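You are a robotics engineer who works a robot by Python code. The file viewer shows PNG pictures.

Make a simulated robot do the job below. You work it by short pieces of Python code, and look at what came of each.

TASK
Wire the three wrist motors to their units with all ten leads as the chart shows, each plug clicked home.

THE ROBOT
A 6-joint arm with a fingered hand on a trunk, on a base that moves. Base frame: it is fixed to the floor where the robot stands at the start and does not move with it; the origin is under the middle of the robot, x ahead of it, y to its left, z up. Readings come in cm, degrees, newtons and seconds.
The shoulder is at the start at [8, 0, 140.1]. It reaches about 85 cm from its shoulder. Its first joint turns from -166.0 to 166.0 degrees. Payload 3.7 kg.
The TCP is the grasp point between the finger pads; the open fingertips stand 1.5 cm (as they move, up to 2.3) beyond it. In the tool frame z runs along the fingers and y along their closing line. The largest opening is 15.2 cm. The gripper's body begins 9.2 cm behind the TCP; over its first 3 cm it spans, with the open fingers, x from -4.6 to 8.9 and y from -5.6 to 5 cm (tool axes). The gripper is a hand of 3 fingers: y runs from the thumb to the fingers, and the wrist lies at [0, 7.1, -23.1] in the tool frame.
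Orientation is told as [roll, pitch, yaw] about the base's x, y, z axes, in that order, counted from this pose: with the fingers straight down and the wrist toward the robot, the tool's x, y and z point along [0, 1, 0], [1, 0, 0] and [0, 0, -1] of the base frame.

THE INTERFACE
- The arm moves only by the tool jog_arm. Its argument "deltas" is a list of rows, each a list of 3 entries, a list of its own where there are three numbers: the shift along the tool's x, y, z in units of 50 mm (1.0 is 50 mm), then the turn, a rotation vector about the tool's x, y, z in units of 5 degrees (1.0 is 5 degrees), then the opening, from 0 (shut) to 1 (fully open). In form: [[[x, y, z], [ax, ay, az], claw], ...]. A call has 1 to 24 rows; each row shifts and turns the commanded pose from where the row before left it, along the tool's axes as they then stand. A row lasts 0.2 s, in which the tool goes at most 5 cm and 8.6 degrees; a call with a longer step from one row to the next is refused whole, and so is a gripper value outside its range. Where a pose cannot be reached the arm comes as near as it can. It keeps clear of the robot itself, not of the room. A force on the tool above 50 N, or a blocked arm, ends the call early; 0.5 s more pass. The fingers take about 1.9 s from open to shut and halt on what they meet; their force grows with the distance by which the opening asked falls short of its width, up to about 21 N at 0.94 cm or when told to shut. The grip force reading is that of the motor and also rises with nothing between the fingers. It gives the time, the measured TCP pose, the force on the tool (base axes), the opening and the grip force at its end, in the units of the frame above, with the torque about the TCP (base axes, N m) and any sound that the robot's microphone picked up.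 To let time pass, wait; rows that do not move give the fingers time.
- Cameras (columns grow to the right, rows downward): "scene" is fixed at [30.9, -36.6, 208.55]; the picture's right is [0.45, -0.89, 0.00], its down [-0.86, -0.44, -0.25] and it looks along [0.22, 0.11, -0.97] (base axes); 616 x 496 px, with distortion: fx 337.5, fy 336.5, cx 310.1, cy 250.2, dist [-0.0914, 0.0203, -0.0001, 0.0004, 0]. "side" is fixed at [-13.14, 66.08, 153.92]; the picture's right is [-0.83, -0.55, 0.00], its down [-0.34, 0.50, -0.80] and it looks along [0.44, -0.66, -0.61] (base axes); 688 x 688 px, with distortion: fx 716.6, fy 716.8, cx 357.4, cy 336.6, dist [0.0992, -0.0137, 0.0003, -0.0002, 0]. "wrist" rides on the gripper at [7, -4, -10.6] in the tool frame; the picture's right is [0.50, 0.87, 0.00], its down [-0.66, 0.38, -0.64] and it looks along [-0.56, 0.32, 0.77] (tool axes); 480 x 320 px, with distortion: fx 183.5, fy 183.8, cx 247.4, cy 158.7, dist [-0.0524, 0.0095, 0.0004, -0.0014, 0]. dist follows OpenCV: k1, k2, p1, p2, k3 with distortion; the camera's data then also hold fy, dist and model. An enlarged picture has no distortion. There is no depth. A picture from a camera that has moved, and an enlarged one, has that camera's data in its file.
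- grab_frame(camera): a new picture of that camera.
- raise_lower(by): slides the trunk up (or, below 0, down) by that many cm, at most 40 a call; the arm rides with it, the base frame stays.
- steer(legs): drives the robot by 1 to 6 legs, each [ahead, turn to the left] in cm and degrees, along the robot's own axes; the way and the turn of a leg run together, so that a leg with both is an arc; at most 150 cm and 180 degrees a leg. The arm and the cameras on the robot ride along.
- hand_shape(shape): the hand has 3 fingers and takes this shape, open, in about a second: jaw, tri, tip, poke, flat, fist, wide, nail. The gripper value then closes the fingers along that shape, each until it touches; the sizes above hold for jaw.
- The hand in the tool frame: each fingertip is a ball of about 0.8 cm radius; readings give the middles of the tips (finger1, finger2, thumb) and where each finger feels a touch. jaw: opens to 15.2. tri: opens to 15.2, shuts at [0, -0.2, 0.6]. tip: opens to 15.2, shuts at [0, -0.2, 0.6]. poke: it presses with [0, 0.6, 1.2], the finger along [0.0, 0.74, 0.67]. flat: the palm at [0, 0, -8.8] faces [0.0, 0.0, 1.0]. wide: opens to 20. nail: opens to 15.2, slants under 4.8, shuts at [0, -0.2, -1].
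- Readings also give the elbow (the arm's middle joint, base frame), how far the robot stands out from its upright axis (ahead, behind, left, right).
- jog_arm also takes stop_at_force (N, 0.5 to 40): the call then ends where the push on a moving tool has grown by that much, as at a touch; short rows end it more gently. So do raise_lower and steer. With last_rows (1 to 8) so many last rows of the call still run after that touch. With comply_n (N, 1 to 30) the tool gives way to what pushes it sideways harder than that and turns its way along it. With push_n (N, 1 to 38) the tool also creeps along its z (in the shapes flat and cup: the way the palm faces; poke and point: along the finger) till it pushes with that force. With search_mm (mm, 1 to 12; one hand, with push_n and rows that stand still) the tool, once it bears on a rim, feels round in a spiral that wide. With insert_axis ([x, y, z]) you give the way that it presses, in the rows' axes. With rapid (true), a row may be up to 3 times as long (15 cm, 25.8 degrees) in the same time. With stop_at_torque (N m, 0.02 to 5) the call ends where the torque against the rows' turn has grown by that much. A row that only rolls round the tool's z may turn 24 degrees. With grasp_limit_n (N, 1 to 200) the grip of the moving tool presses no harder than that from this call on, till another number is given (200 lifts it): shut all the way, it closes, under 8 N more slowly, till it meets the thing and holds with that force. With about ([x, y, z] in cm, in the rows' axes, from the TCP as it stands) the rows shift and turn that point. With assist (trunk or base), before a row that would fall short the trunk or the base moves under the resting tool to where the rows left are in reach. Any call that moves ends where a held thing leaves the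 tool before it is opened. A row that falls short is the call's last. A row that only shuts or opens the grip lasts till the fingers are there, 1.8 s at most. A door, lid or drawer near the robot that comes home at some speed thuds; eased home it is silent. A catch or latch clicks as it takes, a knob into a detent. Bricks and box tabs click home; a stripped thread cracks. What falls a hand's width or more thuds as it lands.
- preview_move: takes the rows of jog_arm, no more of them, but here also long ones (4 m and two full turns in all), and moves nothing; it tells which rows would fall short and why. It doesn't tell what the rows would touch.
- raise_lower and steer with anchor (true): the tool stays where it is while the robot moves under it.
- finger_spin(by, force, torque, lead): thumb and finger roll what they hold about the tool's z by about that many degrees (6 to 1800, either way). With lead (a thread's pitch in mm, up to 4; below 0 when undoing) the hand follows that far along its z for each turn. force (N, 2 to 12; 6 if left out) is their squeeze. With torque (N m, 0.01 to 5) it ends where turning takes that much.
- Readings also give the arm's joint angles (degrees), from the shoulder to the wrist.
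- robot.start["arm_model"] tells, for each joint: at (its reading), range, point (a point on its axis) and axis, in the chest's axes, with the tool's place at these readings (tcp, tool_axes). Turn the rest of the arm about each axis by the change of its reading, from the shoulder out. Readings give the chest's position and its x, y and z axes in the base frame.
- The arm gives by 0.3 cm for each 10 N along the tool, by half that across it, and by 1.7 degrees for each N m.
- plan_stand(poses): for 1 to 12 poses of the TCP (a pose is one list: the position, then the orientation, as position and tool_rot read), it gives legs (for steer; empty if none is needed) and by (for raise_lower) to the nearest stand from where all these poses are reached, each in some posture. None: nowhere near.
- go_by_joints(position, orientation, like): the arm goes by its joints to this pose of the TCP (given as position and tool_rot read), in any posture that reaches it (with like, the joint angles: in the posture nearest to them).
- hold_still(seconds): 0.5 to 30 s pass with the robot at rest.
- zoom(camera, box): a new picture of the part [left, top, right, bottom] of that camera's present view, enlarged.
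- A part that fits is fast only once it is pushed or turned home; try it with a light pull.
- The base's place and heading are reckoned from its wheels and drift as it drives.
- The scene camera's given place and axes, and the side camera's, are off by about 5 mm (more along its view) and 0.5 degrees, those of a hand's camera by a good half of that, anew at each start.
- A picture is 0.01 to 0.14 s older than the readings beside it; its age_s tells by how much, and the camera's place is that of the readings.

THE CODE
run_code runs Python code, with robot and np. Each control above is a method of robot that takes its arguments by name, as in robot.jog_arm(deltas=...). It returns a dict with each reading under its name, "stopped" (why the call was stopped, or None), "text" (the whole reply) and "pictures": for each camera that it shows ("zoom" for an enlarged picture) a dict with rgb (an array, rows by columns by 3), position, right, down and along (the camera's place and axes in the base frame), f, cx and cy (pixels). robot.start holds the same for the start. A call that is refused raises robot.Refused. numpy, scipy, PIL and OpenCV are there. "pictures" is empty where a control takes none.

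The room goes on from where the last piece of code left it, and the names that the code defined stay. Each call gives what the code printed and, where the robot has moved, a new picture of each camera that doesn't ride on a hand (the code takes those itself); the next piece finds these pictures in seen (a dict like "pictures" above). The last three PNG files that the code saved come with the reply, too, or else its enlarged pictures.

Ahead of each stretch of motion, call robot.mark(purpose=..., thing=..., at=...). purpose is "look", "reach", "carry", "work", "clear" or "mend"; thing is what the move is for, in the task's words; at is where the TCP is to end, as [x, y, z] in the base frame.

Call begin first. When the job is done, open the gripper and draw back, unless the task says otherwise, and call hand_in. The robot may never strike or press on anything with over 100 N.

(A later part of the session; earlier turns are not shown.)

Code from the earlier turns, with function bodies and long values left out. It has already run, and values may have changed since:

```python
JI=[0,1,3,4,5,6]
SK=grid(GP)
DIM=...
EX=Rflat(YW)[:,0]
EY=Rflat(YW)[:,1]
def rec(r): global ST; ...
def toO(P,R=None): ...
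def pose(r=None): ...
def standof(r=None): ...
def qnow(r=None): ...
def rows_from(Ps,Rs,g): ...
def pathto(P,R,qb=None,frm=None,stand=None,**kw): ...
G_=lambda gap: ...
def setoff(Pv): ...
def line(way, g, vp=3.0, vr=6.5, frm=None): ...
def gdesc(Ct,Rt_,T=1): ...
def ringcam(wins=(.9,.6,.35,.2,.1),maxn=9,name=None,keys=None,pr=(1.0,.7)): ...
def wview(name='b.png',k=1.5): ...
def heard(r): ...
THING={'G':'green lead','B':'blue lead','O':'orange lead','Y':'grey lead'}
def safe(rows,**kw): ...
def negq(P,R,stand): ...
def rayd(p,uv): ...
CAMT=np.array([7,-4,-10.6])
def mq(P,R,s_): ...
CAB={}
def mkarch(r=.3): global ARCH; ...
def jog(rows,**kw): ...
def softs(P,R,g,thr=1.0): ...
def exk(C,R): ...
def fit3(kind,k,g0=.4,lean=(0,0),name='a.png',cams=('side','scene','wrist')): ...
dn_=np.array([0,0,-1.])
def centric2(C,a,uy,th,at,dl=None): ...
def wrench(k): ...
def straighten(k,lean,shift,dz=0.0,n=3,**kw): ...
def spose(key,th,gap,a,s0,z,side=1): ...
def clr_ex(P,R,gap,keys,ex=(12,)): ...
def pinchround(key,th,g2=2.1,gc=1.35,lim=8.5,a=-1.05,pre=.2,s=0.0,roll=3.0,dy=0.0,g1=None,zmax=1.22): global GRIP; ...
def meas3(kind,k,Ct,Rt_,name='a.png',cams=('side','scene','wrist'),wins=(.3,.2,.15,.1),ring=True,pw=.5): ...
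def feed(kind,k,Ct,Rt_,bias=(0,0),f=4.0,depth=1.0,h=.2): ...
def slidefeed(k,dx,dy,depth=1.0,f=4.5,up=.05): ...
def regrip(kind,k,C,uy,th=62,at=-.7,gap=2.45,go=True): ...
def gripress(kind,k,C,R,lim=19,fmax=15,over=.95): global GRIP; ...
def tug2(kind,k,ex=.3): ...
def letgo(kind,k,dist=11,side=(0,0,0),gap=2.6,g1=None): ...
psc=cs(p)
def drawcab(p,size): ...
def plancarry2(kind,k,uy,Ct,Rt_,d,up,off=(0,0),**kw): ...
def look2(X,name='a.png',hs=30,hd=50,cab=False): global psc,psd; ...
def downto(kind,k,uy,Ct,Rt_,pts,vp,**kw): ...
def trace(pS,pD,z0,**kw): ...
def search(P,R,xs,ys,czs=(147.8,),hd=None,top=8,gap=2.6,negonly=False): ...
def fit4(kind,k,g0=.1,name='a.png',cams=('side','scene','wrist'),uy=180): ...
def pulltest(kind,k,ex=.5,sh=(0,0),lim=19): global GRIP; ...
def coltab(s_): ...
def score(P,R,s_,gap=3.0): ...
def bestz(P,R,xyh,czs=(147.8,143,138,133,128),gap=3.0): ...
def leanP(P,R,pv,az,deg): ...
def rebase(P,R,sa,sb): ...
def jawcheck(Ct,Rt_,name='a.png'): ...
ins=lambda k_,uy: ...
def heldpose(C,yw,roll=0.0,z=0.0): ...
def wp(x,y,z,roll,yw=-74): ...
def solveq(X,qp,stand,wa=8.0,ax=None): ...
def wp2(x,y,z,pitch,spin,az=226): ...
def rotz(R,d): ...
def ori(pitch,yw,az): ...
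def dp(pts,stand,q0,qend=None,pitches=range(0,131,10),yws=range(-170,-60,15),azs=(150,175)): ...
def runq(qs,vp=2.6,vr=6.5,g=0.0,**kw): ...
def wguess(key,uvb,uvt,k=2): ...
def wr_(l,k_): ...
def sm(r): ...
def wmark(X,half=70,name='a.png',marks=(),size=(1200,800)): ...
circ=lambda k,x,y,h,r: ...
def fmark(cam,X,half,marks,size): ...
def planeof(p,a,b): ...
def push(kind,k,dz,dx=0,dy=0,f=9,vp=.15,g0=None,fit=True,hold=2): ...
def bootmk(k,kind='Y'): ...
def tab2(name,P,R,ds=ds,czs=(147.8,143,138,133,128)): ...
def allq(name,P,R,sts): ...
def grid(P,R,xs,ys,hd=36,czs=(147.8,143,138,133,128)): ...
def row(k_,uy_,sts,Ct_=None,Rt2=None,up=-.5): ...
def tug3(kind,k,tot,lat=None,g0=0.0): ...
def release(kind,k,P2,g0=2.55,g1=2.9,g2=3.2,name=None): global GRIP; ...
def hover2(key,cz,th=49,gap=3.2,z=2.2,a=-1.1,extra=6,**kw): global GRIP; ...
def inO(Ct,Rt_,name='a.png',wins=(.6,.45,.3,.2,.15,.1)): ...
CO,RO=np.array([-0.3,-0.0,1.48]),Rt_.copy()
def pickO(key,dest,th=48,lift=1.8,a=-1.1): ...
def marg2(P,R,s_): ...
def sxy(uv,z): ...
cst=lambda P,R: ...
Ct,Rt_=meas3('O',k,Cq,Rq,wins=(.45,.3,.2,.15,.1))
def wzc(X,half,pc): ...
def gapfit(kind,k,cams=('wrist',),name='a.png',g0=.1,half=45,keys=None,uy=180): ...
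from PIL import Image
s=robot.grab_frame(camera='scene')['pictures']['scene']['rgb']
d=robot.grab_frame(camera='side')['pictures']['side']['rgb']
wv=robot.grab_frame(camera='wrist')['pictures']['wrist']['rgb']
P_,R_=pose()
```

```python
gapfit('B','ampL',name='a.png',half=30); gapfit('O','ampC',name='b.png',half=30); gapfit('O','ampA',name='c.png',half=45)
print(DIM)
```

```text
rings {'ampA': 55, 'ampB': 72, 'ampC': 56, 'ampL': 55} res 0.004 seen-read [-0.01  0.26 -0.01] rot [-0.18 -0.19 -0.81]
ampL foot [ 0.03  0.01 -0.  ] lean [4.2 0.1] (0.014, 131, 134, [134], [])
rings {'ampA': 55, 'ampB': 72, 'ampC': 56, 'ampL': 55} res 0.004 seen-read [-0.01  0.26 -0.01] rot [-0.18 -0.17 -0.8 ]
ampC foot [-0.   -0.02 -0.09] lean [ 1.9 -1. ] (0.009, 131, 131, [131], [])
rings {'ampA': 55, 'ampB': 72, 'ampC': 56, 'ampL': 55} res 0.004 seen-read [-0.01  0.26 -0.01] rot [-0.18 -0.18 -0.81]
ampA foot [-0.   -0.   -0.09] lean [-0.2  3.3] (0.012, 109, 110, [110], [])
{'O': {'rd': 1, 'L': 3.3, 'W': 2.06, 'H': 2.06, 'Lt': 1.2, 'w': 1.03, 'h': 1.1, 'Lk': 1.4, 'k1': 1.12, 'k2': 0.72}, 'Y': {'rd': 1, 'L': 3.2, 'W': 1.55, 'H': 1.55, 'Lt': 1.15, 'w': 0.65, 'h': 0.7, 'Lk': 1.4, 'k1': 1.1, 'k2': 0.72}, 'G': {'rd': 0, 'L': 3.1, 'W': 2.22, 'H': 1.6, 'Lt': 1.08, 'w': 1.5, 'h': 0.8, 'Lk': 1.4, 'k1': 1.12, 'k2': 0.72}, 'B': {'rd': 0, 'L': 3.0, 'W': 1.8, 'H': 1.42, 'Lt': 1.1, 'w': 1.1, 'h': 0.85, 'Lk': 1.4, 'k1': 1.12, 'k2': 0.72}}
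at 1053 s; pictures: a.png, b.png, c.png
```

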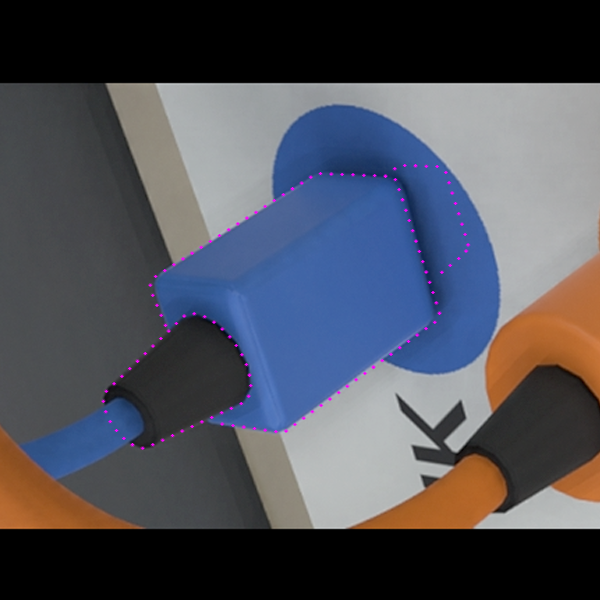

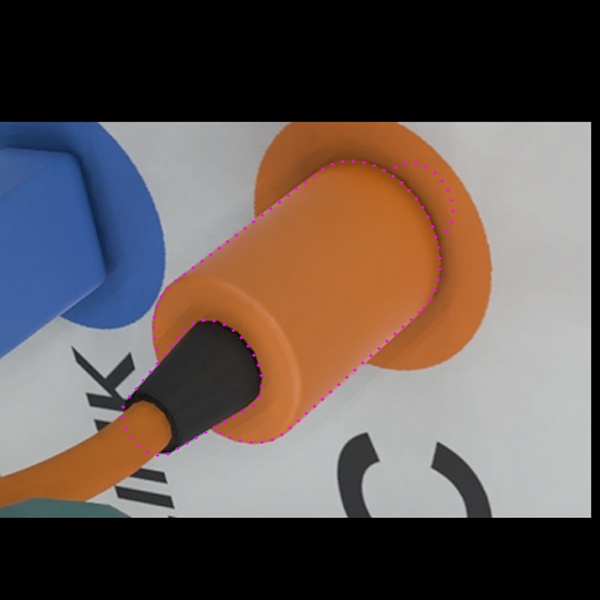

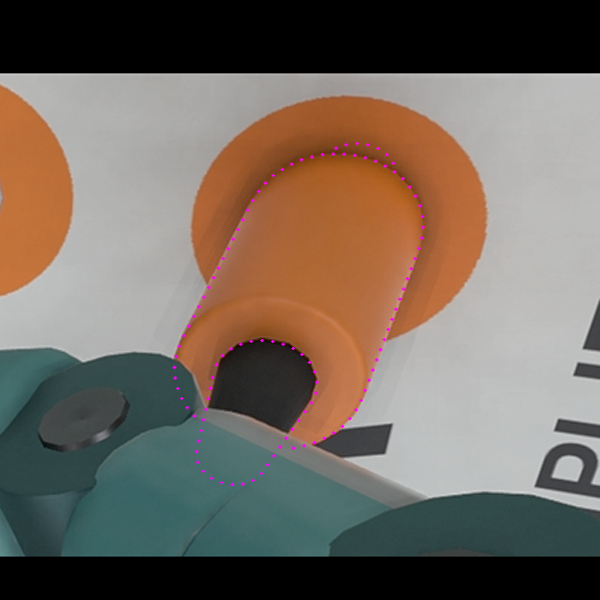

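```python
C=SK['roll_enc']+[0,0,.1+DIM['G']['L']/2]
s0=standof()
sts=[(s0[0],s0[1],s0[2],cz) for cz in (147.5,140,133.6)]+[(12,-18,75,cz) for cz in (147.5,143)]+[(5,-30,55,147.5),(13,-12,80,147.5)]
for uy in (90,180,270,0):
  for th in (88,75,62):
    P,R=centric2(C,dn_,uy,th,-.8); o=[]
    for s_ in sts:
        q=negq(P,R,s_); o.append('%3.0f %-24s'%(score(P,R,s_),'%d %d %d|%d %d %d'%tuple(q[JI].round())) if q is not None else ' '*28)
    print(uy,th,'|'.join(o)); print('      ',softs(P,R,2.7,.6),(P+R@CAMT).round(1))
print(Ct,Rt_,gdesc(Ct,Rt_),CO,RO)
```

```text
90 88                             |                            |                            |                            |                            |                            |                            
       ({}, {'motors': (1.4, 0), 'roll_enc': (0.4, 12), 'roll_brake': (0.7, 7)}) [ 31.5  -1.2 103.9]
90 75                             |                            |                            |                            |                            |                            |                            
       ({}, {'motors': (0.8, 0), 'roll_enc': (0.4, 12), 'roll_brake': (0.4, 7)}) [ 31.2   1.2 102.6]
90 62                             |                            |                            |                            |                            |                            |                            
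       ({}, {'motors': (0.3, 0), 'roll_enc': (0.3, 0), 'roll_brake': (0.3, 7)}) [ 30.9   3.3 100.8]
180 88  19 -16 33 56|-40 -96 -78   |  6 -16 32 73|-43 -109 -89  |                            | 21 46 -12 116|-40 -94 -105 | 14 46 -10 124|-41 -101 -112| 13 10 8 95|-42 -102 -92    | 24 66 -16 119|-36 -84 -116 
       ({}, {'motors': (1.4, 0), 'roll_enc': (0.4, 12)}) [ 35.7 -12.1 103.9]
180 75  20 -20 25 66|-49 -95 -69   | 10 -20 25 82|-51 -105 -82  |  2 -20 28 91|-54 -113 -92  |  0 40 -20 119|-47 -84 -90  |  2 40 -19 128|-47 -91 -97  | 18 4 1 100|-49 -97 -81     |  8 64 -25 122|-42 -70 -102 
       ({'G2': (-0.5, 15)}, {'motors': (0.8, 0), 'roll_enc': (0.4, 6)}) [ 33.3 -12.5 102.6]
180 62  23 -25 19 68|-58 -92 -58   | 14 -25 19 85|-60 -101 -72  |  8 -25 22 96|-63 -107 -83  |-24 31 -27 117|-58 -79 -69  |-25 31 -27 127|-56 -84 -77  | 22 -3 -5 100|-58 -93 -66   | -7 60 -33 120|-54 -57 -80  
       ({'G2': (-1.0, 15)}, {'motors': (0.3, 0), 'roll_enc': (0.3, 0)}) [ 31.2 -12.8 100.8]
270 88                             |                            |                            | 27 74 -17 120|26 -71 142   | 18 74 -16 129|25 -80 147   |  1 25 -3 108|8 -64 171     | 28 96 -16 119|34 -80 127   
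       ({'G2': (-0.3, 3)}, {'motors': (1.4, 0), 'roll_enc': (0.4, 12), 'roll_brake': (0.7, 13)}) [ 46.6  -8.  103.9]
270 75                             |                            |                            | 32 88 -15 115|44 -78 133   | 23 88 -14 124|43 -85 140   | 12 36 -6 107|27 -60 160    | 21 108 -12 112|48 -89 122  
       ({'G2': (-0.8, 4)}, {'motors': (0.8, 0), 'roll_enc': (0.4, 12), 'roll_brake': (0.4, 13)}) [ 47.  -10.3 102.6]
270 62   7 8 9 84|36 -44 165       |                            |                            | 28 99 -11 106|58 -85 127   | 24 99 -11 116|57 -91 135   | 24 47 -7 102|48 -59 148    |  5 117 -7 102|59 -96 121   
       ({'G2': (-1.0, 5)}, {'motors': (0.3, 0), 'roll_enc': (0.3, 0), 'bend_enc': (1.6, 3), 'roll_brake': (0.3, 13)}) [ 47.3 -12.4 100.8]
0 88  22 3 33 54|41 -93 86       | 10 3 33 72|42 -105 97      |  1 3 36 81|45 -114 106     |                            |                            |  4 34 13 88|41 -111 85     |                            
       ({}, {'motors': (1.4, 0), 'roll_enc': (0.4, 12), 'roll_brake': (-0.9, 1)}) [ 42.5   3.  103.9]
0 75                             | 10 5 44 47|47 -105 95      |  1 5 44 61|51 -114 106     |                            |                            |  0 35 22 70|45 -115 87     |                            
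       ({'G2': (-0.1, 9)}, {'motors': (0.8, 0), 'roll_enc': (0.4, 6), 'roll_brake': (-1.3, 1)}) [ 44.8   3.3 102.6]
0 62                             |                            |                            |                            |                            |  1 37 35 42|46 -114 84     |                            
       ({'G2': (-1.2, 9)}, {'motors': (0.3, 0), 'roll_enc': (0.3, 0), 'roll_brake': (-1.5, 2)}) [ 46.9   3.6 100.8]
[-0.5   0.06  1.78] [[ 0.42  0.5   0.76]
 [ 0.34 -0.86  0.38]
 [ 0.84  0.1  -0.53]] theta 57.7 side 5.1 roll -3.2 tips(a,s,u) [[0.48, 0.19, 3.03], [-1.26, -1.89, -0.06], [-1.58, 2.27, 0.02]] [-0.3  -0.    1.48] [[ 0.51  0.5   0.7 ]
 [ 0.36 -0.86  0.35]
 [ 0.78  0.07 -0.62]]
at 1053 s; pictures: none, as the robot has not moved
```

```python
robot.mark(purpose='reach',thing='green lead',at=toO(SK['roll_enc']+[0,0,3]).tolist())
r=rec(robot.raise_lower(by=float(147.5-standof()[3]))); print(r['stopped'],r['force'],pose()[0],standof(),qnow())
look2(SK['roll_enc']+[6,-8,8],'a.png',hs=60,hd=100,cab=True); wview('b.png',2)
```

```text
None [0.3, 0.6, 0.1] [ 60.27  -2.3  117.35] (np.float64(-1.799198109826503), np.float64(-41.01012352406536), 36.2430566794239, np.float64(147.33418755773647)) [  -4.6   44.7    0.    72.5  -49.1  -73.8 -106.4]
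at 1055 s; pictures: scene, side, a.png, b.png
```

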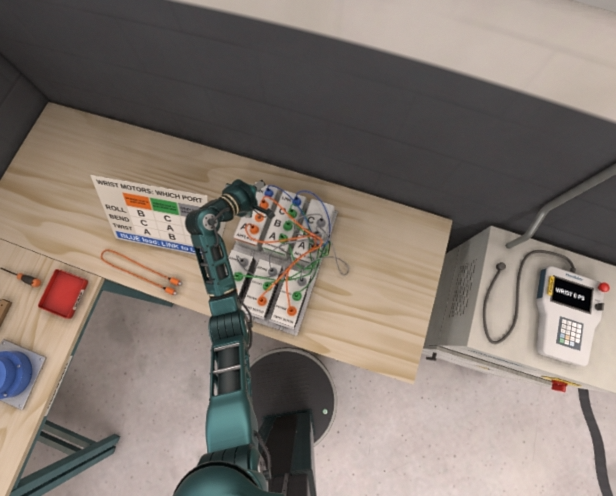

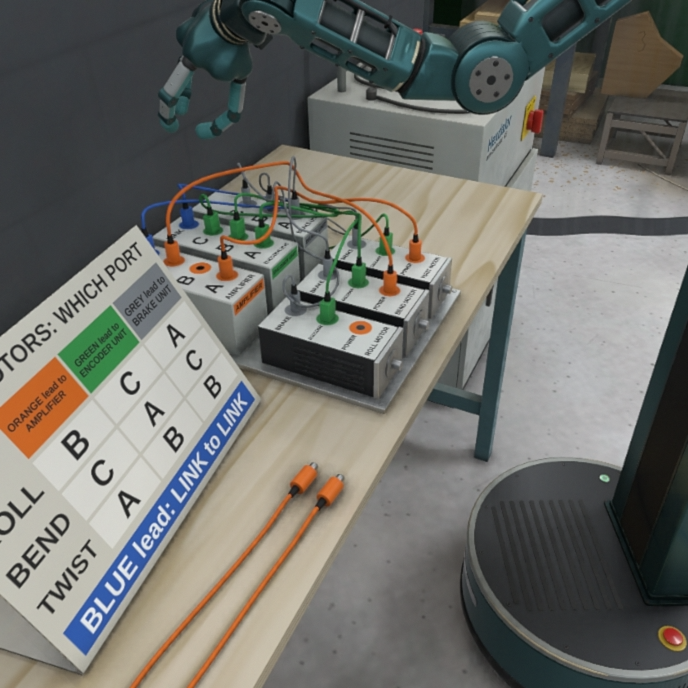

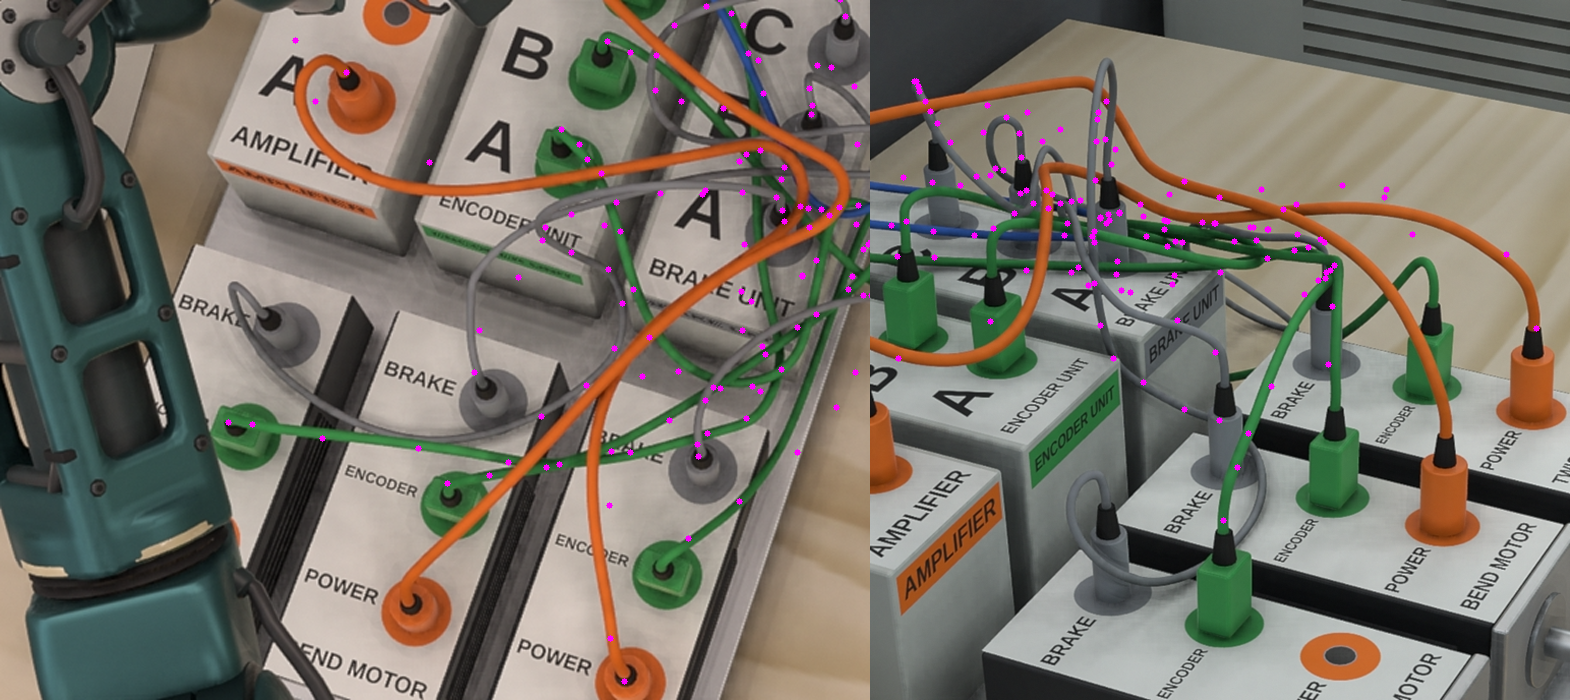

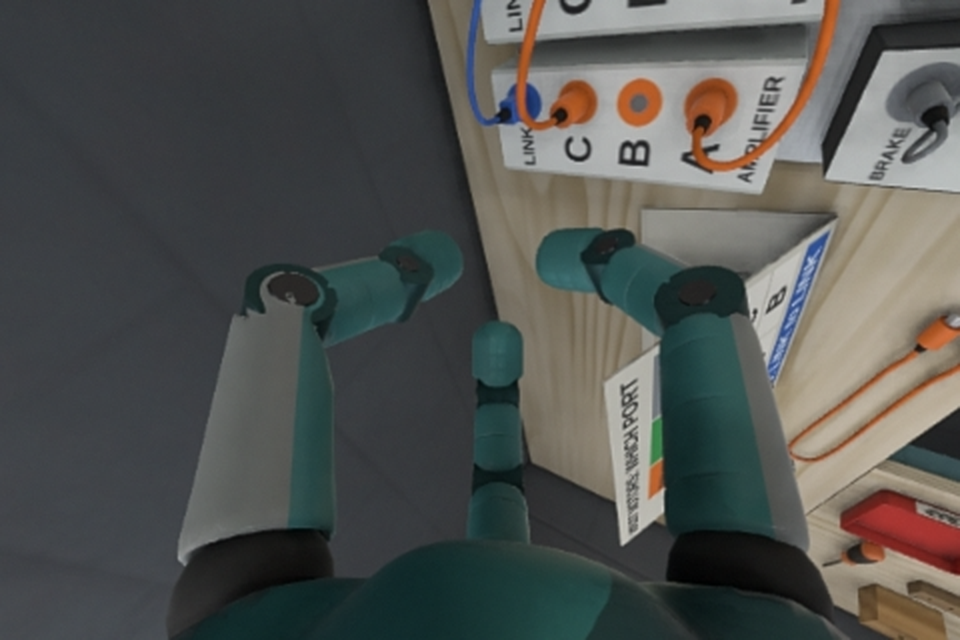

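```python
look2(SK['roll_enc']+[13,-10,8],'a.png',hs=75,hd=145)
for n in ('G2','O1','Y3','Yp'): print(n,CAB[n].round(1).tolist())
```

```text
G2 [[67.8, -11.3, 98.0], [68.2, -11.2, 99.8], [68.9, -11.2, 99.9], [69.6, -11.5, 99.4], [70.1, -12.0, 98.0], [70.2, -13.0, 96.6], [70.0, -14.2, 95.6], [69.4, -15.7, 94.6], [68.4, -17.4, 94.0], [67.2, -18.8, 93.7], [62.6, -20.4, 93.5], [58.4, -22.4, 93.6], [55.9, -24.1, 93.6], [54.1, -25.5, 93.6], [51.9, -26.5, 94.6], [50.3, -26.6, 95.5], [48.7, -25.4, 96.6], [46.2, -22.6, 96.8], [44.0, -20.2, 99.0], [42.9, -18.3, 100.1], [41.5, -14.5, 101.1], [40.2, -10.0, 99.1], [39.4, -6.3, 97.3], [39.1, -4.8, 95.6]]
O1 [[36.8, -27.1, 95.0], [38.0, -26.0, 99.0], [43.0, -23.5, 102.0], [49.0, -22.0, 101.0], [55.0, -24.0, 99.0], [60.0, -25.0, 99.0], [61.0, -22.0, 101.0], [57.0, -15.0, 101.0], [54.0, -8.0, 99.0], [54.0, -2.0, 100.0], [56.0, 0.0, 101.0], [56.4, -2.0, 98.0]]
Y3 [[59.4, -23.9, 98.7], [59.5, -23.6, 100.3], [58.3, -22.4, 102.9], [57.6, -20.9, 103.1], [56.4, -19.3, 103.7], [55.2, -17.6, 103.6], [53.9, -15.9, 102.7], [53.3, -14.7, 100.8], [53.2, -14.4, 98.2], [53.8, -15.4, 95.4], [54.4, -16.9, 92.7], [53.5, -18.0, 91.1], [51.5, -18.6, 90.0], [49.1, -18.3, 90.3], [46.6, -17.1, 90.9]]
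Yp [[69.4, -22.3, 99.1], [69.6, -21.9, 100.3], [69.2, -21.1, 101.6], [68.1, -19.7, 102.6], [66.8, -18.3, 103.4], [65.3, -17.0, 103.8], [63.9, -16.1, 103.5], [62.6, -15.8, 102.3], [61.5, -16.2, 100.7], [62.5, -19.3, 99.5], [64.5, -23.0, 99.5], [66.5, -26.0, 99.0], [66.5, -27.0, 97.0], [65.0, -25.3, 95.3], [62.0, -22.8, 96.4], [58.5, -20.2, 98.6], [55.0, -16.8, 98.8], [51.0, -14.3, 98.5], [48.0, -13.8, 98.2], [46.3, -14.3, 96.8]]
at 1055 s; pictures: a.png
```

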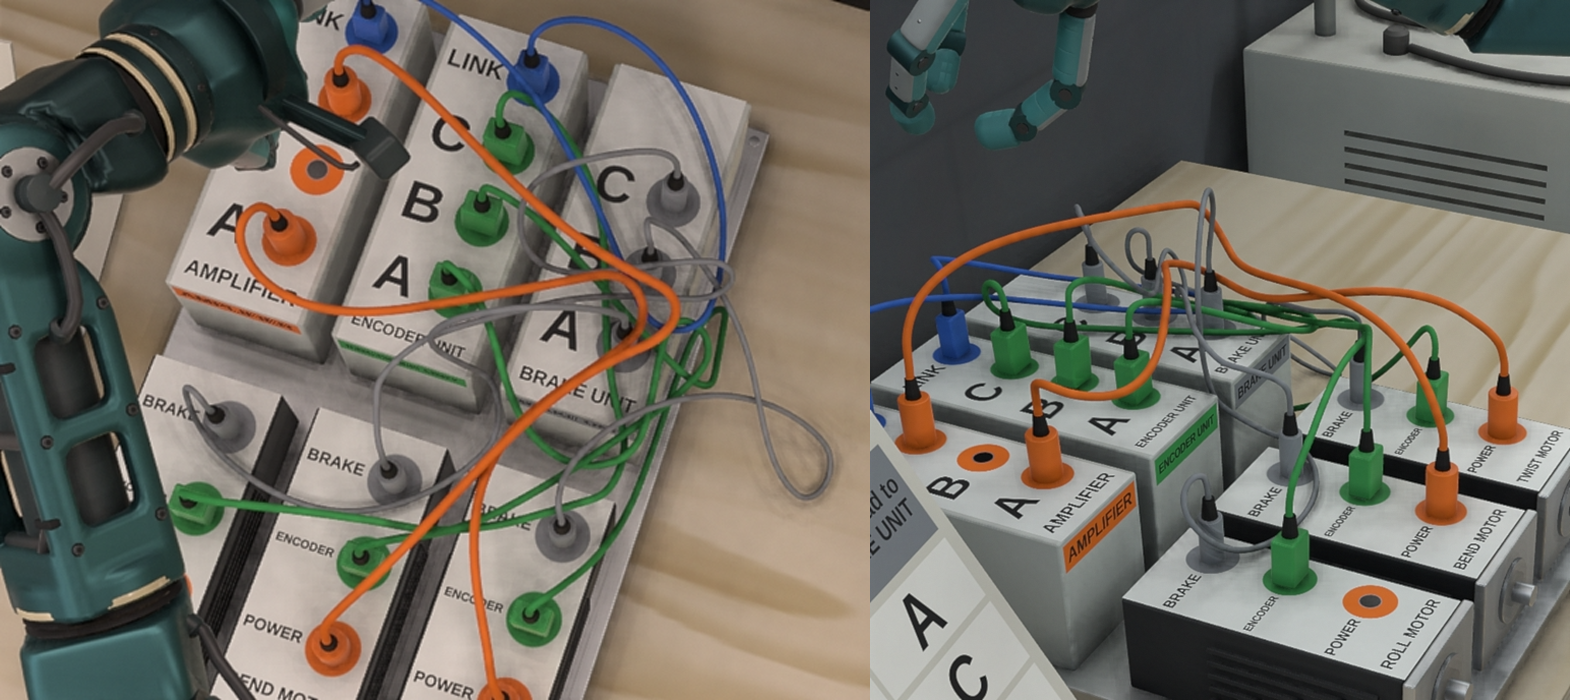

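```python
O2a=trace([(338,68),(342,54),(358,48),(385,62),(420,97),(470,145),(520,190),(570,232),(620,265),(655,283),(673,298),(672,322),(655,342)],[(911,380),(910,330),(922,295),(950,262),(1000,238),(1060,223),(1130,212),(1185,204),(1205,210),(1220,235),(1235,262),(1270,277)],[98,102,104,106,106,106,104,101,100])
O2b=trace([(640,350),(600,372),(560,402),(520,440),(480,482),(440,524),(400,564),(360,602),(335,622),(328,634)],[(1235,262),(1270,277),(1320,288),(1360,306),(1395,335),(1420,368),(1436,405),(1443,450)],[100,100,101,102,101,98,95])
CAB['O2']=np.vstack([O2a,O2b]); print(CAB['O2'].round(1).tolist())
O1a=trace([(277,217),(270,207),(255,208),(243,225),(244,250),(262,280),(295,303),(340,311),(400,307),(470,297),(540,285),(590,274),(620,274),(638,290),(641,315),(632,338)],[(1040,420),(1038,395),(1042,383),(1060,388),(1085,397),(1110,397),(1135,385),(1153,360),(1163,325),(1166,285),(1170,264),(1190,266),(1215,278),(1240,292)],[98,100,100,99.5,99,100,102,103,102,100])
O1b=trace([(600,370),(555,402),(515,438),(487,475),(477,520),(477,570),(485,630),(495,688)],[(1240,292),(1290,300),(1340,294),(1400,290),(1450,302),(1485,322),(1502,350),(1506,378)],[99,99,100,101,101,99,95])
CAB['O1']=np.vstack([O1a,O1b]); print(CAB['O1'].round(1).tolist())
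Y3b=trace([(210,415),(200,395),(190,387),(188,400),(205,435),(240,472),(290,497),(350,507),(410,500),(460,478),(490,445),(498,410)],[(1208,500),(1205,482),(1195,478),(1185,492),(1188,515),(1205,538),(1235,550),(1270,548),(1300,530),(1314,500),(1312,470)],[95,96.5,96.5,95,93,92,91,91,91])
print(Y3b.round(1).tolist()); CAB['Y3b']=Y3b
mkarch(); look2(SK['roll_enc']+[13,-10,8],'a.png',hs=75,hd=145,cab=True)
```

```text
[[66.4, -0.8, 98.6], [66.5, -1.4, 101.1], [66.9, -2.4, 102.2], [66.1, -4.9, 104.3], [64.8, -8.0, 105.2], [63.5, -11.9, 105.1], [62.6, -15.5, 104.5], [61.8, -19.1, 103.9], [61.5, -22.4, 103.2], [61.7, -24.6, 102.3], [61.6, -25.8, 101.5], [60.7, -26.3, 100.1], [59.5, -25.8, 98.8], [58.7, -25.2, 98.5], [56.3, -23.8, 99.1], [53.5, -22.6, 99.7], [50.4, -21.6, 100.5], [47.1, -20.8, 101.1], [43.9, -19.9, 101.2], [41.0, -18.9, 100.7], [38.2, -17.8, 99.7], [36.6, -16.9, 98.7], [35.9, -16.6, 97.3]]
[[56.4, -2.0, 98.2], [56.3, -1.9, 100.1], [55.8, -1.2, 100.2], [54.9, -0.6, 98.7], [53.2, -2.0, 100.4], [52.3, -3.6, 99.6], [52.0, -5.9, 99.3], [52.7, -8.4, 99.1], [54.5, -11.5, 99.2], [56.6, -15.2, 100.8], [61.4, -16.9, 91.5], [64.1, -19.1, 89.2], [65.2, -20.7, 88.4], [63.9, -22.6, 91.4], [62.5, -23.5, 91.6], [60.9, -23.7, 91.6], [56.8, -23.5, 97.3], [53.7, -22.1, 98.2], [50.5, -21.2, 99.4], [47.7, -20.9, 100.5], [45.1, -21.7, 101.3], [42.5, -23.0, 101.5], [39.9, -24.9, 100.5], [37.4, -26.6, 97.8]]
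[[44.3, -3.6, 95.1], [45.1, -2.4, 95.1], [45.3, -1.6, 95.2], [44.6, -1.8, 94.7], [43.4, -3.1, 92.2], [42.5, -5.7, 90.6], [42.7, -8.9, 89.3], [43.5, -13.2, 92.3], [46.4, -15.0, 85.0], [49.6, -16.7, 81.8], [52.8, -17.2, 79.9], [55.2, -16.5, 80.1]]
at 1055 s; pictures: a.png
```

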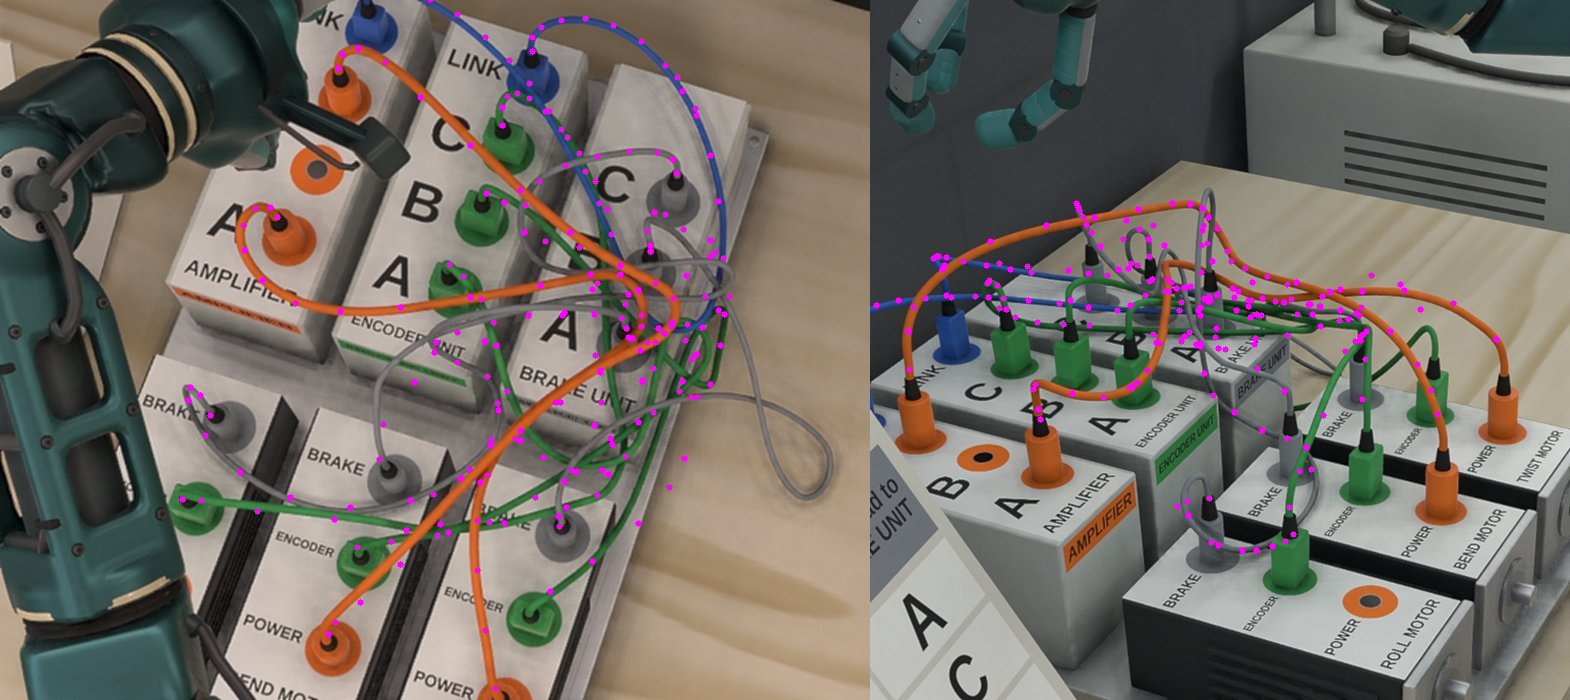

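```python
def atz(pts,zs):
    kx=psc['rgb'].shape[1]/870; o=[]
    for p,z in zip(pts,np.interp(np.linspace(0,1,len(pts)),np.linspace(0,1,len(zs)),zs)):
        o_,v=rayd(psc,np.array(p)*kx-.5); o.append(o_+v*(z-o_[2])/v[2])
    return np.array(o)
mid=atz([(540,285),(590,274),(620,274),(638,290),(641,315),(632,338)],[101.3,101.3,101,100,99,98])
CAB['O1']=np.vstack([O1a[:10],mid,O1b])
CAB['Y3b']=atz([(210,415),(200,395),(190,387),(188,400),(205,435),(240,472),(290,497),(350,507),(410,500),(460,478),(490,445),(498,410)],[95.2,96.5,97,96.5,95.5,94.5,93.7,93,92.3,91.5,91,90.5])
mkarch(); look2(SK['roll_enc']+[13,-10,8],'a.png',hs=75,hd=145,cab=True)
print(CAB['Y3b'].round(1).tolist())
C=SK['roll_enc']+[0,0,.1+DIM['G']['L']/2]
for uy in (165,172,180,190):
  for th in (90,85,80):
    P,R=centric2(C,dn_,uy,th,-.8); print(uy,th,mq(P,R,standof()),softs(P,R,2.7,1.2),(P+R@CAMT).round(1))
```

```text
[[44.3, -3.6, 95.2], [45.0, -2.8, 96.5], [45.1, -2.2, 97.0], [44.4, -2.3, 96.5], [43.1, -4.0, 95.5], [42.1, -6.7, 94.5], [42.2, -10.0, 93.7], [43.4, -13.3, 93.0], [45.5, -16.3, 92.3], [48.2, -18.2, 91.5], [50.9, -18.8, 91.0], [53.2, -18.2, 90.5]]
165 90  13/ 17/10 ({'G2': (-0.1, 15), 'Y3b': (0.1, 13)}, {'motors': (1.5, 0), 'roll_enc': (0.5, 6), 'roll_brake': (1.8, 7)}) [ 34.2 -11.  104. ]
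165 85  12/ 17/11 ({'G2': (-0.6, 15), 'Y3b': (0.3, 13)}, {'motors': (1.2, 0), 'roll_enc': (0.4, 6), 'roll_brake': (2.0, 7)}) [ 33.3 -10.9 103.6]
165 80  12/ 17/11 ({'G2': (-1.0, 15), 'Y3b': (0.6, 13)}, {'motors': (1.0, 0), 'roll_enc': (0.4, 6)}) [ 32.3 -10.8 103.1]
172 90  15/ 17/10 ({'G2': (0.4, 15), 'Y3b': (-0.3, 13)}, {'motors': (1.5, 0), 'roll_enc': (0.4, 12)}) [ 35.1 -11.6 104. ]
172 85  15/ 17/11 ({'G2': (-0.1, 15), 'Y3b': (-0.1, 13)}, {'motors': (1.2, 0), 'roll_enc': (0.4, 12)}) [ 34.1 -11.6 103.6]
172 80  15/ 17/11 ({'G2': (-0.6, 15), 'Y3b': (0.2, 13)}, {'motors': (1.0, 0), 'roll_enc': (0.4, 6)}) [ 33.1 -11.6 103.1]
180 90  18/ 17/10 ({'G2': (1.0, 15), 'Y3b': (-0.7, 13)}, {'motors': (1.5, 0), 'roll_enc': (0.5, 6)}) [ 36.1 -12.  104. ]
180 85  18/ 17/11 ({'G2': (0.5, 15), 'Y3b': (-0.4, 13)}, {'motors': (1.2, 0), 'roll_enc': (0.4, 6)}) [ 35.1 -12.2 103.6]
180 80  19/ 17/11 ({'G2': (0.0, 15), 'Y3b': (-0.2, 13)}, {'motors': (1.0, 0), 'roll_enc': (0.4, 12)}) [ 34.2 -12.3 103.1]
190 90  23/ 17/10 ({'Y3b': (-0.8, 13)}, {'motors': (1.5, 0), 'roll_enc': (0.4, 6)}) [ 37.4 -12.5 104. ]
190 85  24/ 17/11 ({'Y3b': (-0.7, 13)}, {'motors': (1.2, 0), 'roll_enc': (0.4, 12)}) [ 36.5 -12.8 103.6]
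190 80  25/ 17/11 ({'G2': (0.8, 15), 'Y3b': (-0.5, 13)}, {'motors': (1.0, 0), 'roll_enc': (0.4, 12)}) [ 35.6 -13.1 103.1]
at 1055 s; pictures: a.png
```

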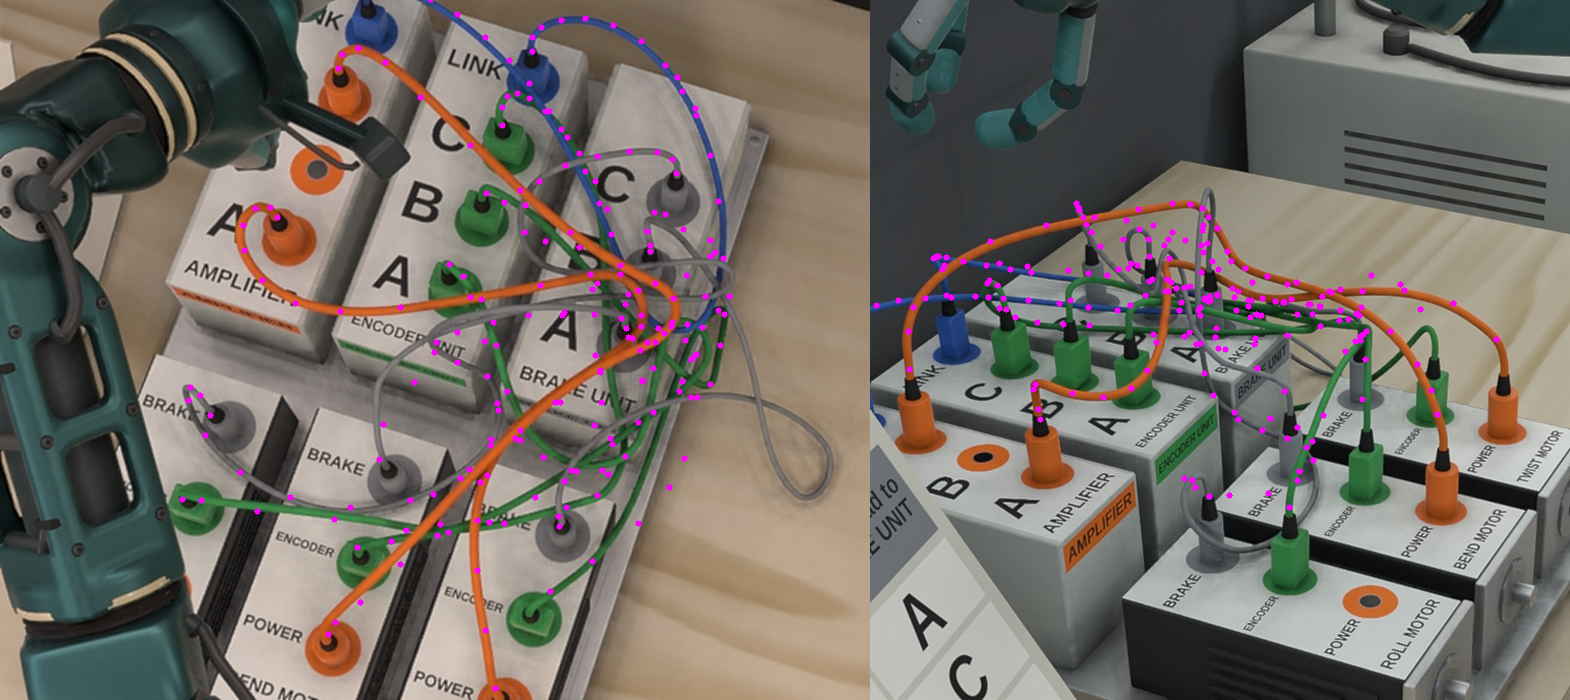

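```python
CAB['Y3b']=atz([(210,415),(200,395),(190,387),(188,400),(205,435),(240,472),(290,497),(350,507),(410,500),(460,478),(490,445),(498,410)],[95.2,96.3,96.6,95.8,94,92.3,91.3,91,91,91,90.7,90.3]); mkarch()
k='roll_enc'; C=SK[k]+[0,0,.1+DIM['G']['L']/2]
Pg,Rg=centric2(C,dn_,180,88,-.8); Ph=Pg+EX*.3+[0,0,7]
Ps,Rs,Q=pathto(Ph,Rg,qb=negq(Ph,Rg,standof()),gap=3.2,extra=8,hm=2.6)
print(np.c_[Ps,Ps+Rs@CAMT,Q[:,JI]].round().astype(int))
for P,R in list(zip(Ps,Rs))[::2]: print(softs(P,R,3.2,2.0)[0])
for h in (6,5,4,3,2,1,0): print(h,softs(Pg+EX*.3*min(1,h/3)+[0,0,h],Rg,3.2,.8))
```

```text
rows 10 len 29 arm clr 23.5 hand clr 4.1 margin 6.8 zmax 117 q [  -5.   45.    0.   73.  -49.  -74. -107.] [ -15.   32.    0.   72.  -43. -108.  -88.]
[[  60   -2  117   56  -12  125   -5   45   73  -49  -74 -107]
 [  59   -2  117   54  -12  125   -6   44   75  -49  -77 -108]
 [  55   -3  115   51  -12  124   -8   42   78  -49  -84 -109]
 [  52   -3  114   49  -12  123  -10   40   80  -49  -89 -111]
 [  49   -3  112   46  -12  122  -11   38   83  -49  -95 -112]
 [  46   -4  111   43  -12  121  -13   37   84  -48 -100 -112]
 [  43   -4  109   41  -12  120  -15   35   85  -48 -105 -112]
 [  40   -4  107   39  -12  118  -16   34   83  -46 -108 -109]
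 [  39   -4  104   37  -12  114  -16   33   78  -45 -108 -101]
 [  39   -4  101   36  -12  112  -15   32   73  -43 -108  -92]
 [  39   -5  100   36  -12  111  -15   32   72  -43 -108  -88]]
{}
{}
{}
{}
{}
{'G2': (1.2, 12)}
6 ({'G2': (0.6, 12)}, {})
5 ({'G2': (0.3, 12)}, {})
4 ({'G2': (0.4, 12)}, {'roll_enc': (1.5, 0)})
3 ({}, {'roll_enc': (0.9, 0)})
2 ({}, {'roll_enc': (0.6, 0)})
1 ({}, {'roll_enc': (0.6, 0)})
0 ({'Y3b': (0.5, 12)}, {'motors': (1.4, 0), 'roll_enc': (0.7, 12)})
at 1055 s; pictures: none, as the robot has not moved
```

```python
robot.mark(purpose='reach',thing='green lead',at=toO(Pg).tolist())
r=safe(rows_from(Ps,Rs,G_(3.2))); GRIP=G_(3.2); print(r['force'],r.get('touch'),pose()[0]-Ph)
Pv,Rv,pc=ringcam(name='b.png'); setoff(Pv); print(pose()[0]-Ph)
C2,R2=fit4('G',k,name='a.png',cams=('side','wrist'))
look2(SK[k]+[0,-3,6],'c.png',hs=35,hd=70)
```

```text
[0.4, -0.8, 0.7] None [ 0.05 -0.26  0.1 ]
rings {'roll_pow': 72, 'roll_enc': 57, 'bend_brake': 24, 'roll_brake': 37, 'encA': 51, 'encB': 12, 'ampB': 18, 'encC': 24} res 0.008 seen-read [-0.12  0.47 -0.02] rot [-0.1  -0.11 -0.79]
[-0.07  0.21  0.08]
rings {'roll_pow': 72, 'roll_enc': 57, 'bend_brake': 23, 'roll_brake': 38, 'encA': 49, 'encB': 12, 'ampB': 18, 'encC': 24} res 0.008 seen-read [-0. -0. -0.] rot [-0.08 -0.12 -0.79]
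foot [-0.01 -0.02  0.11] lean [ 0.1 -3. ] yaw -178.5 (0.013, 232, 260, [135, 125], [[-0.01, 0.01]])
tips [[-2.16, 0.2, 9.45], [1.37, 2.29, 9.62], [1.49, -1.88, 9.5]]
at 1058 s; pictures: scene, side, b.png, a.png, c.png
```

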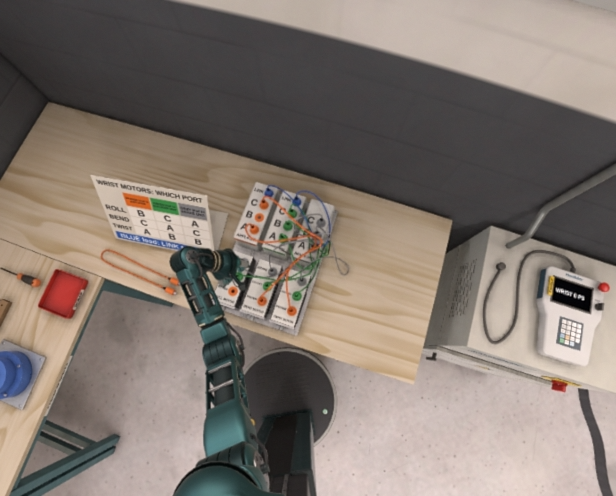

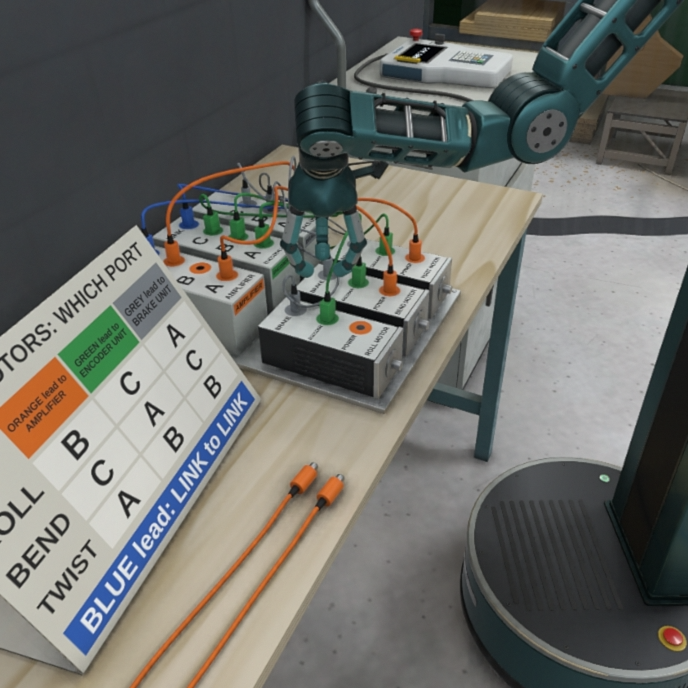

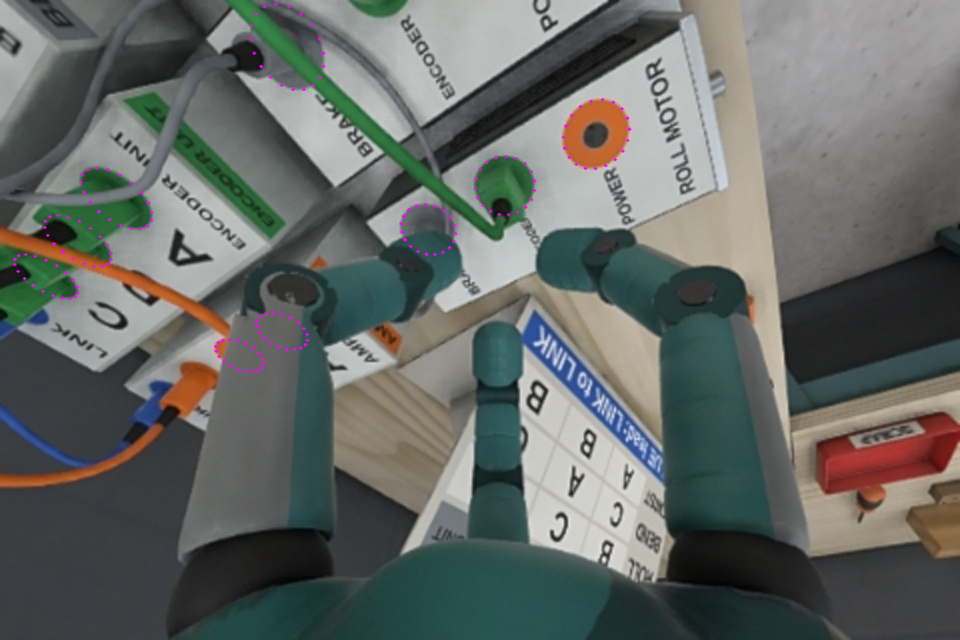

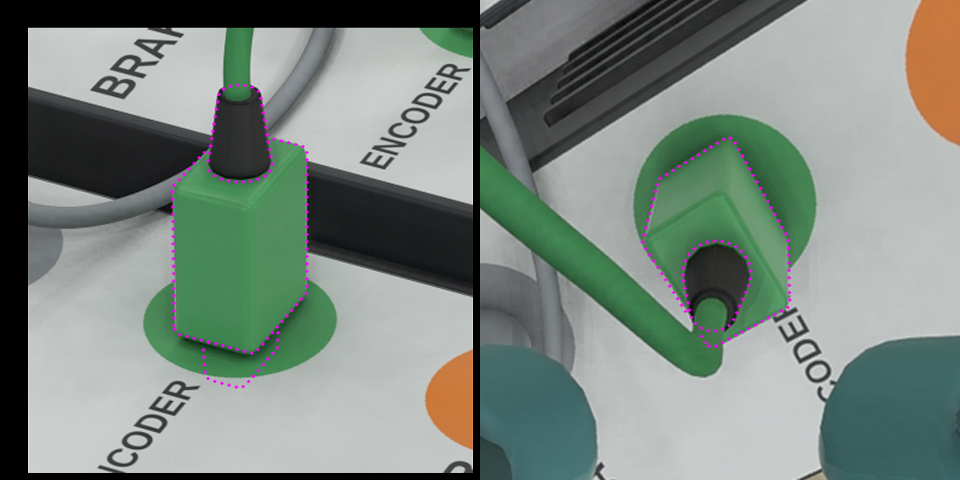

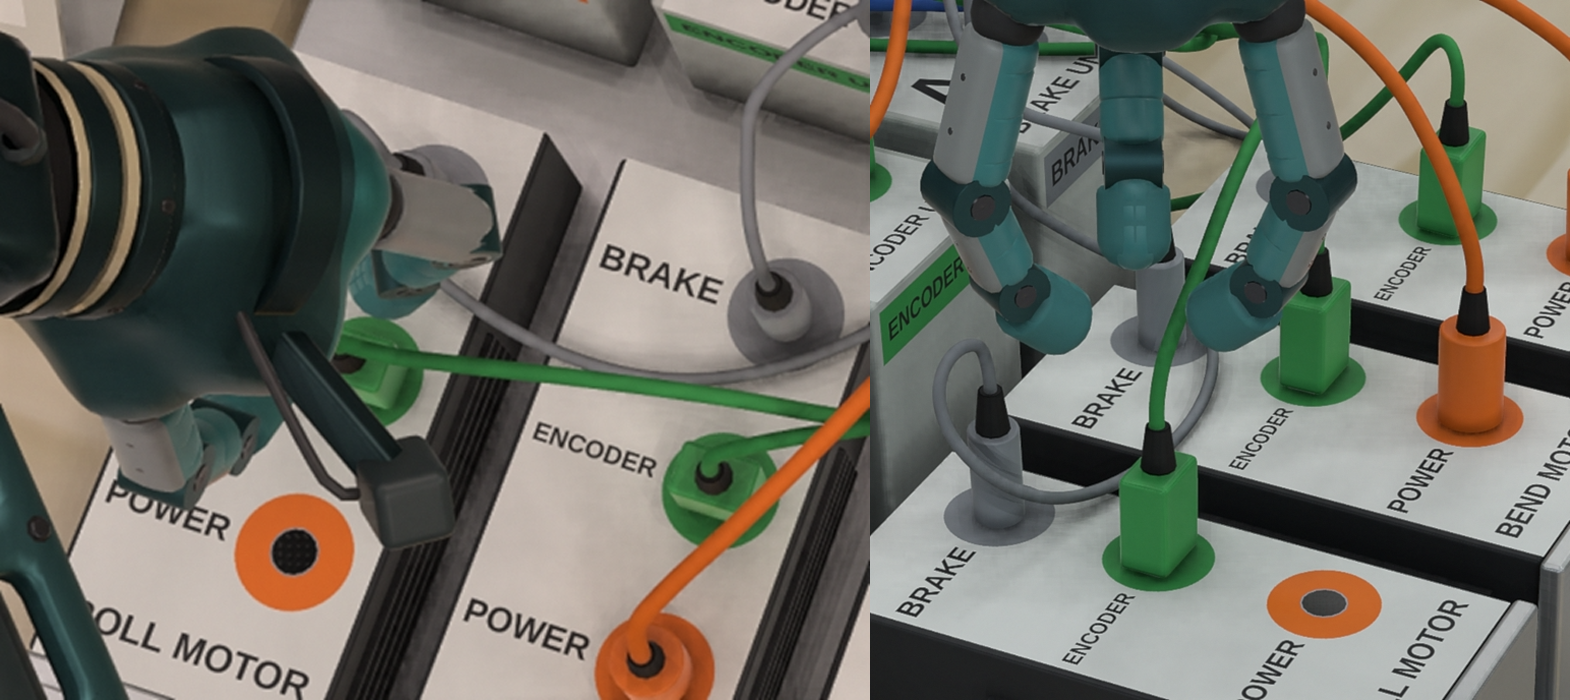

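```python
Pg,Rg=centric2(SK[k]+[0,0,.1+DIM['G']['L']/2]-EY*.12,dn_,180.8,88,-.7)
r=jog(line([(Pg+EX*.35+[0,0,3.2],Rg),(Pg+EX*.05+[0,0,1.2],Rg),(Pg,Rg)],[G_(3.2),G_(3.2),G_(3.2)],vp=[1.0,.8,.5]),stop_at_force=3); print(r['force'],r.get('touch'),heard(r))
C2,R2=fit4('G',k,name='a.png',cams=('side','wrist')); wview('b.png',2)
```

```text
[0.1, -0.1, -0.3] None []
rings {'roll_pow': 58, 'roll_enc': 34, 'bend_brake': 39, 'roll_brake': 12, 'ampA': 22, 'ampB': 44, 'ampC': 51} res 0.006 seen-read [ 0.02 -0.17  0.12] rot [-0.06 -0.26 -0.81]
foot [-0.01 -0.02  0.1 ] lean [ 0.  -2.7] yaw -178.9 (0.015, 232, 258, [130, 128], [[-0.02, -0.0]])
tips [[-2.45, -0.13, 2.31], [1.06, 2.0, 2.46], [1.22, -2.17, 2.36]]
at 1061 s; pictures: scene, side, a.png, b.png
```

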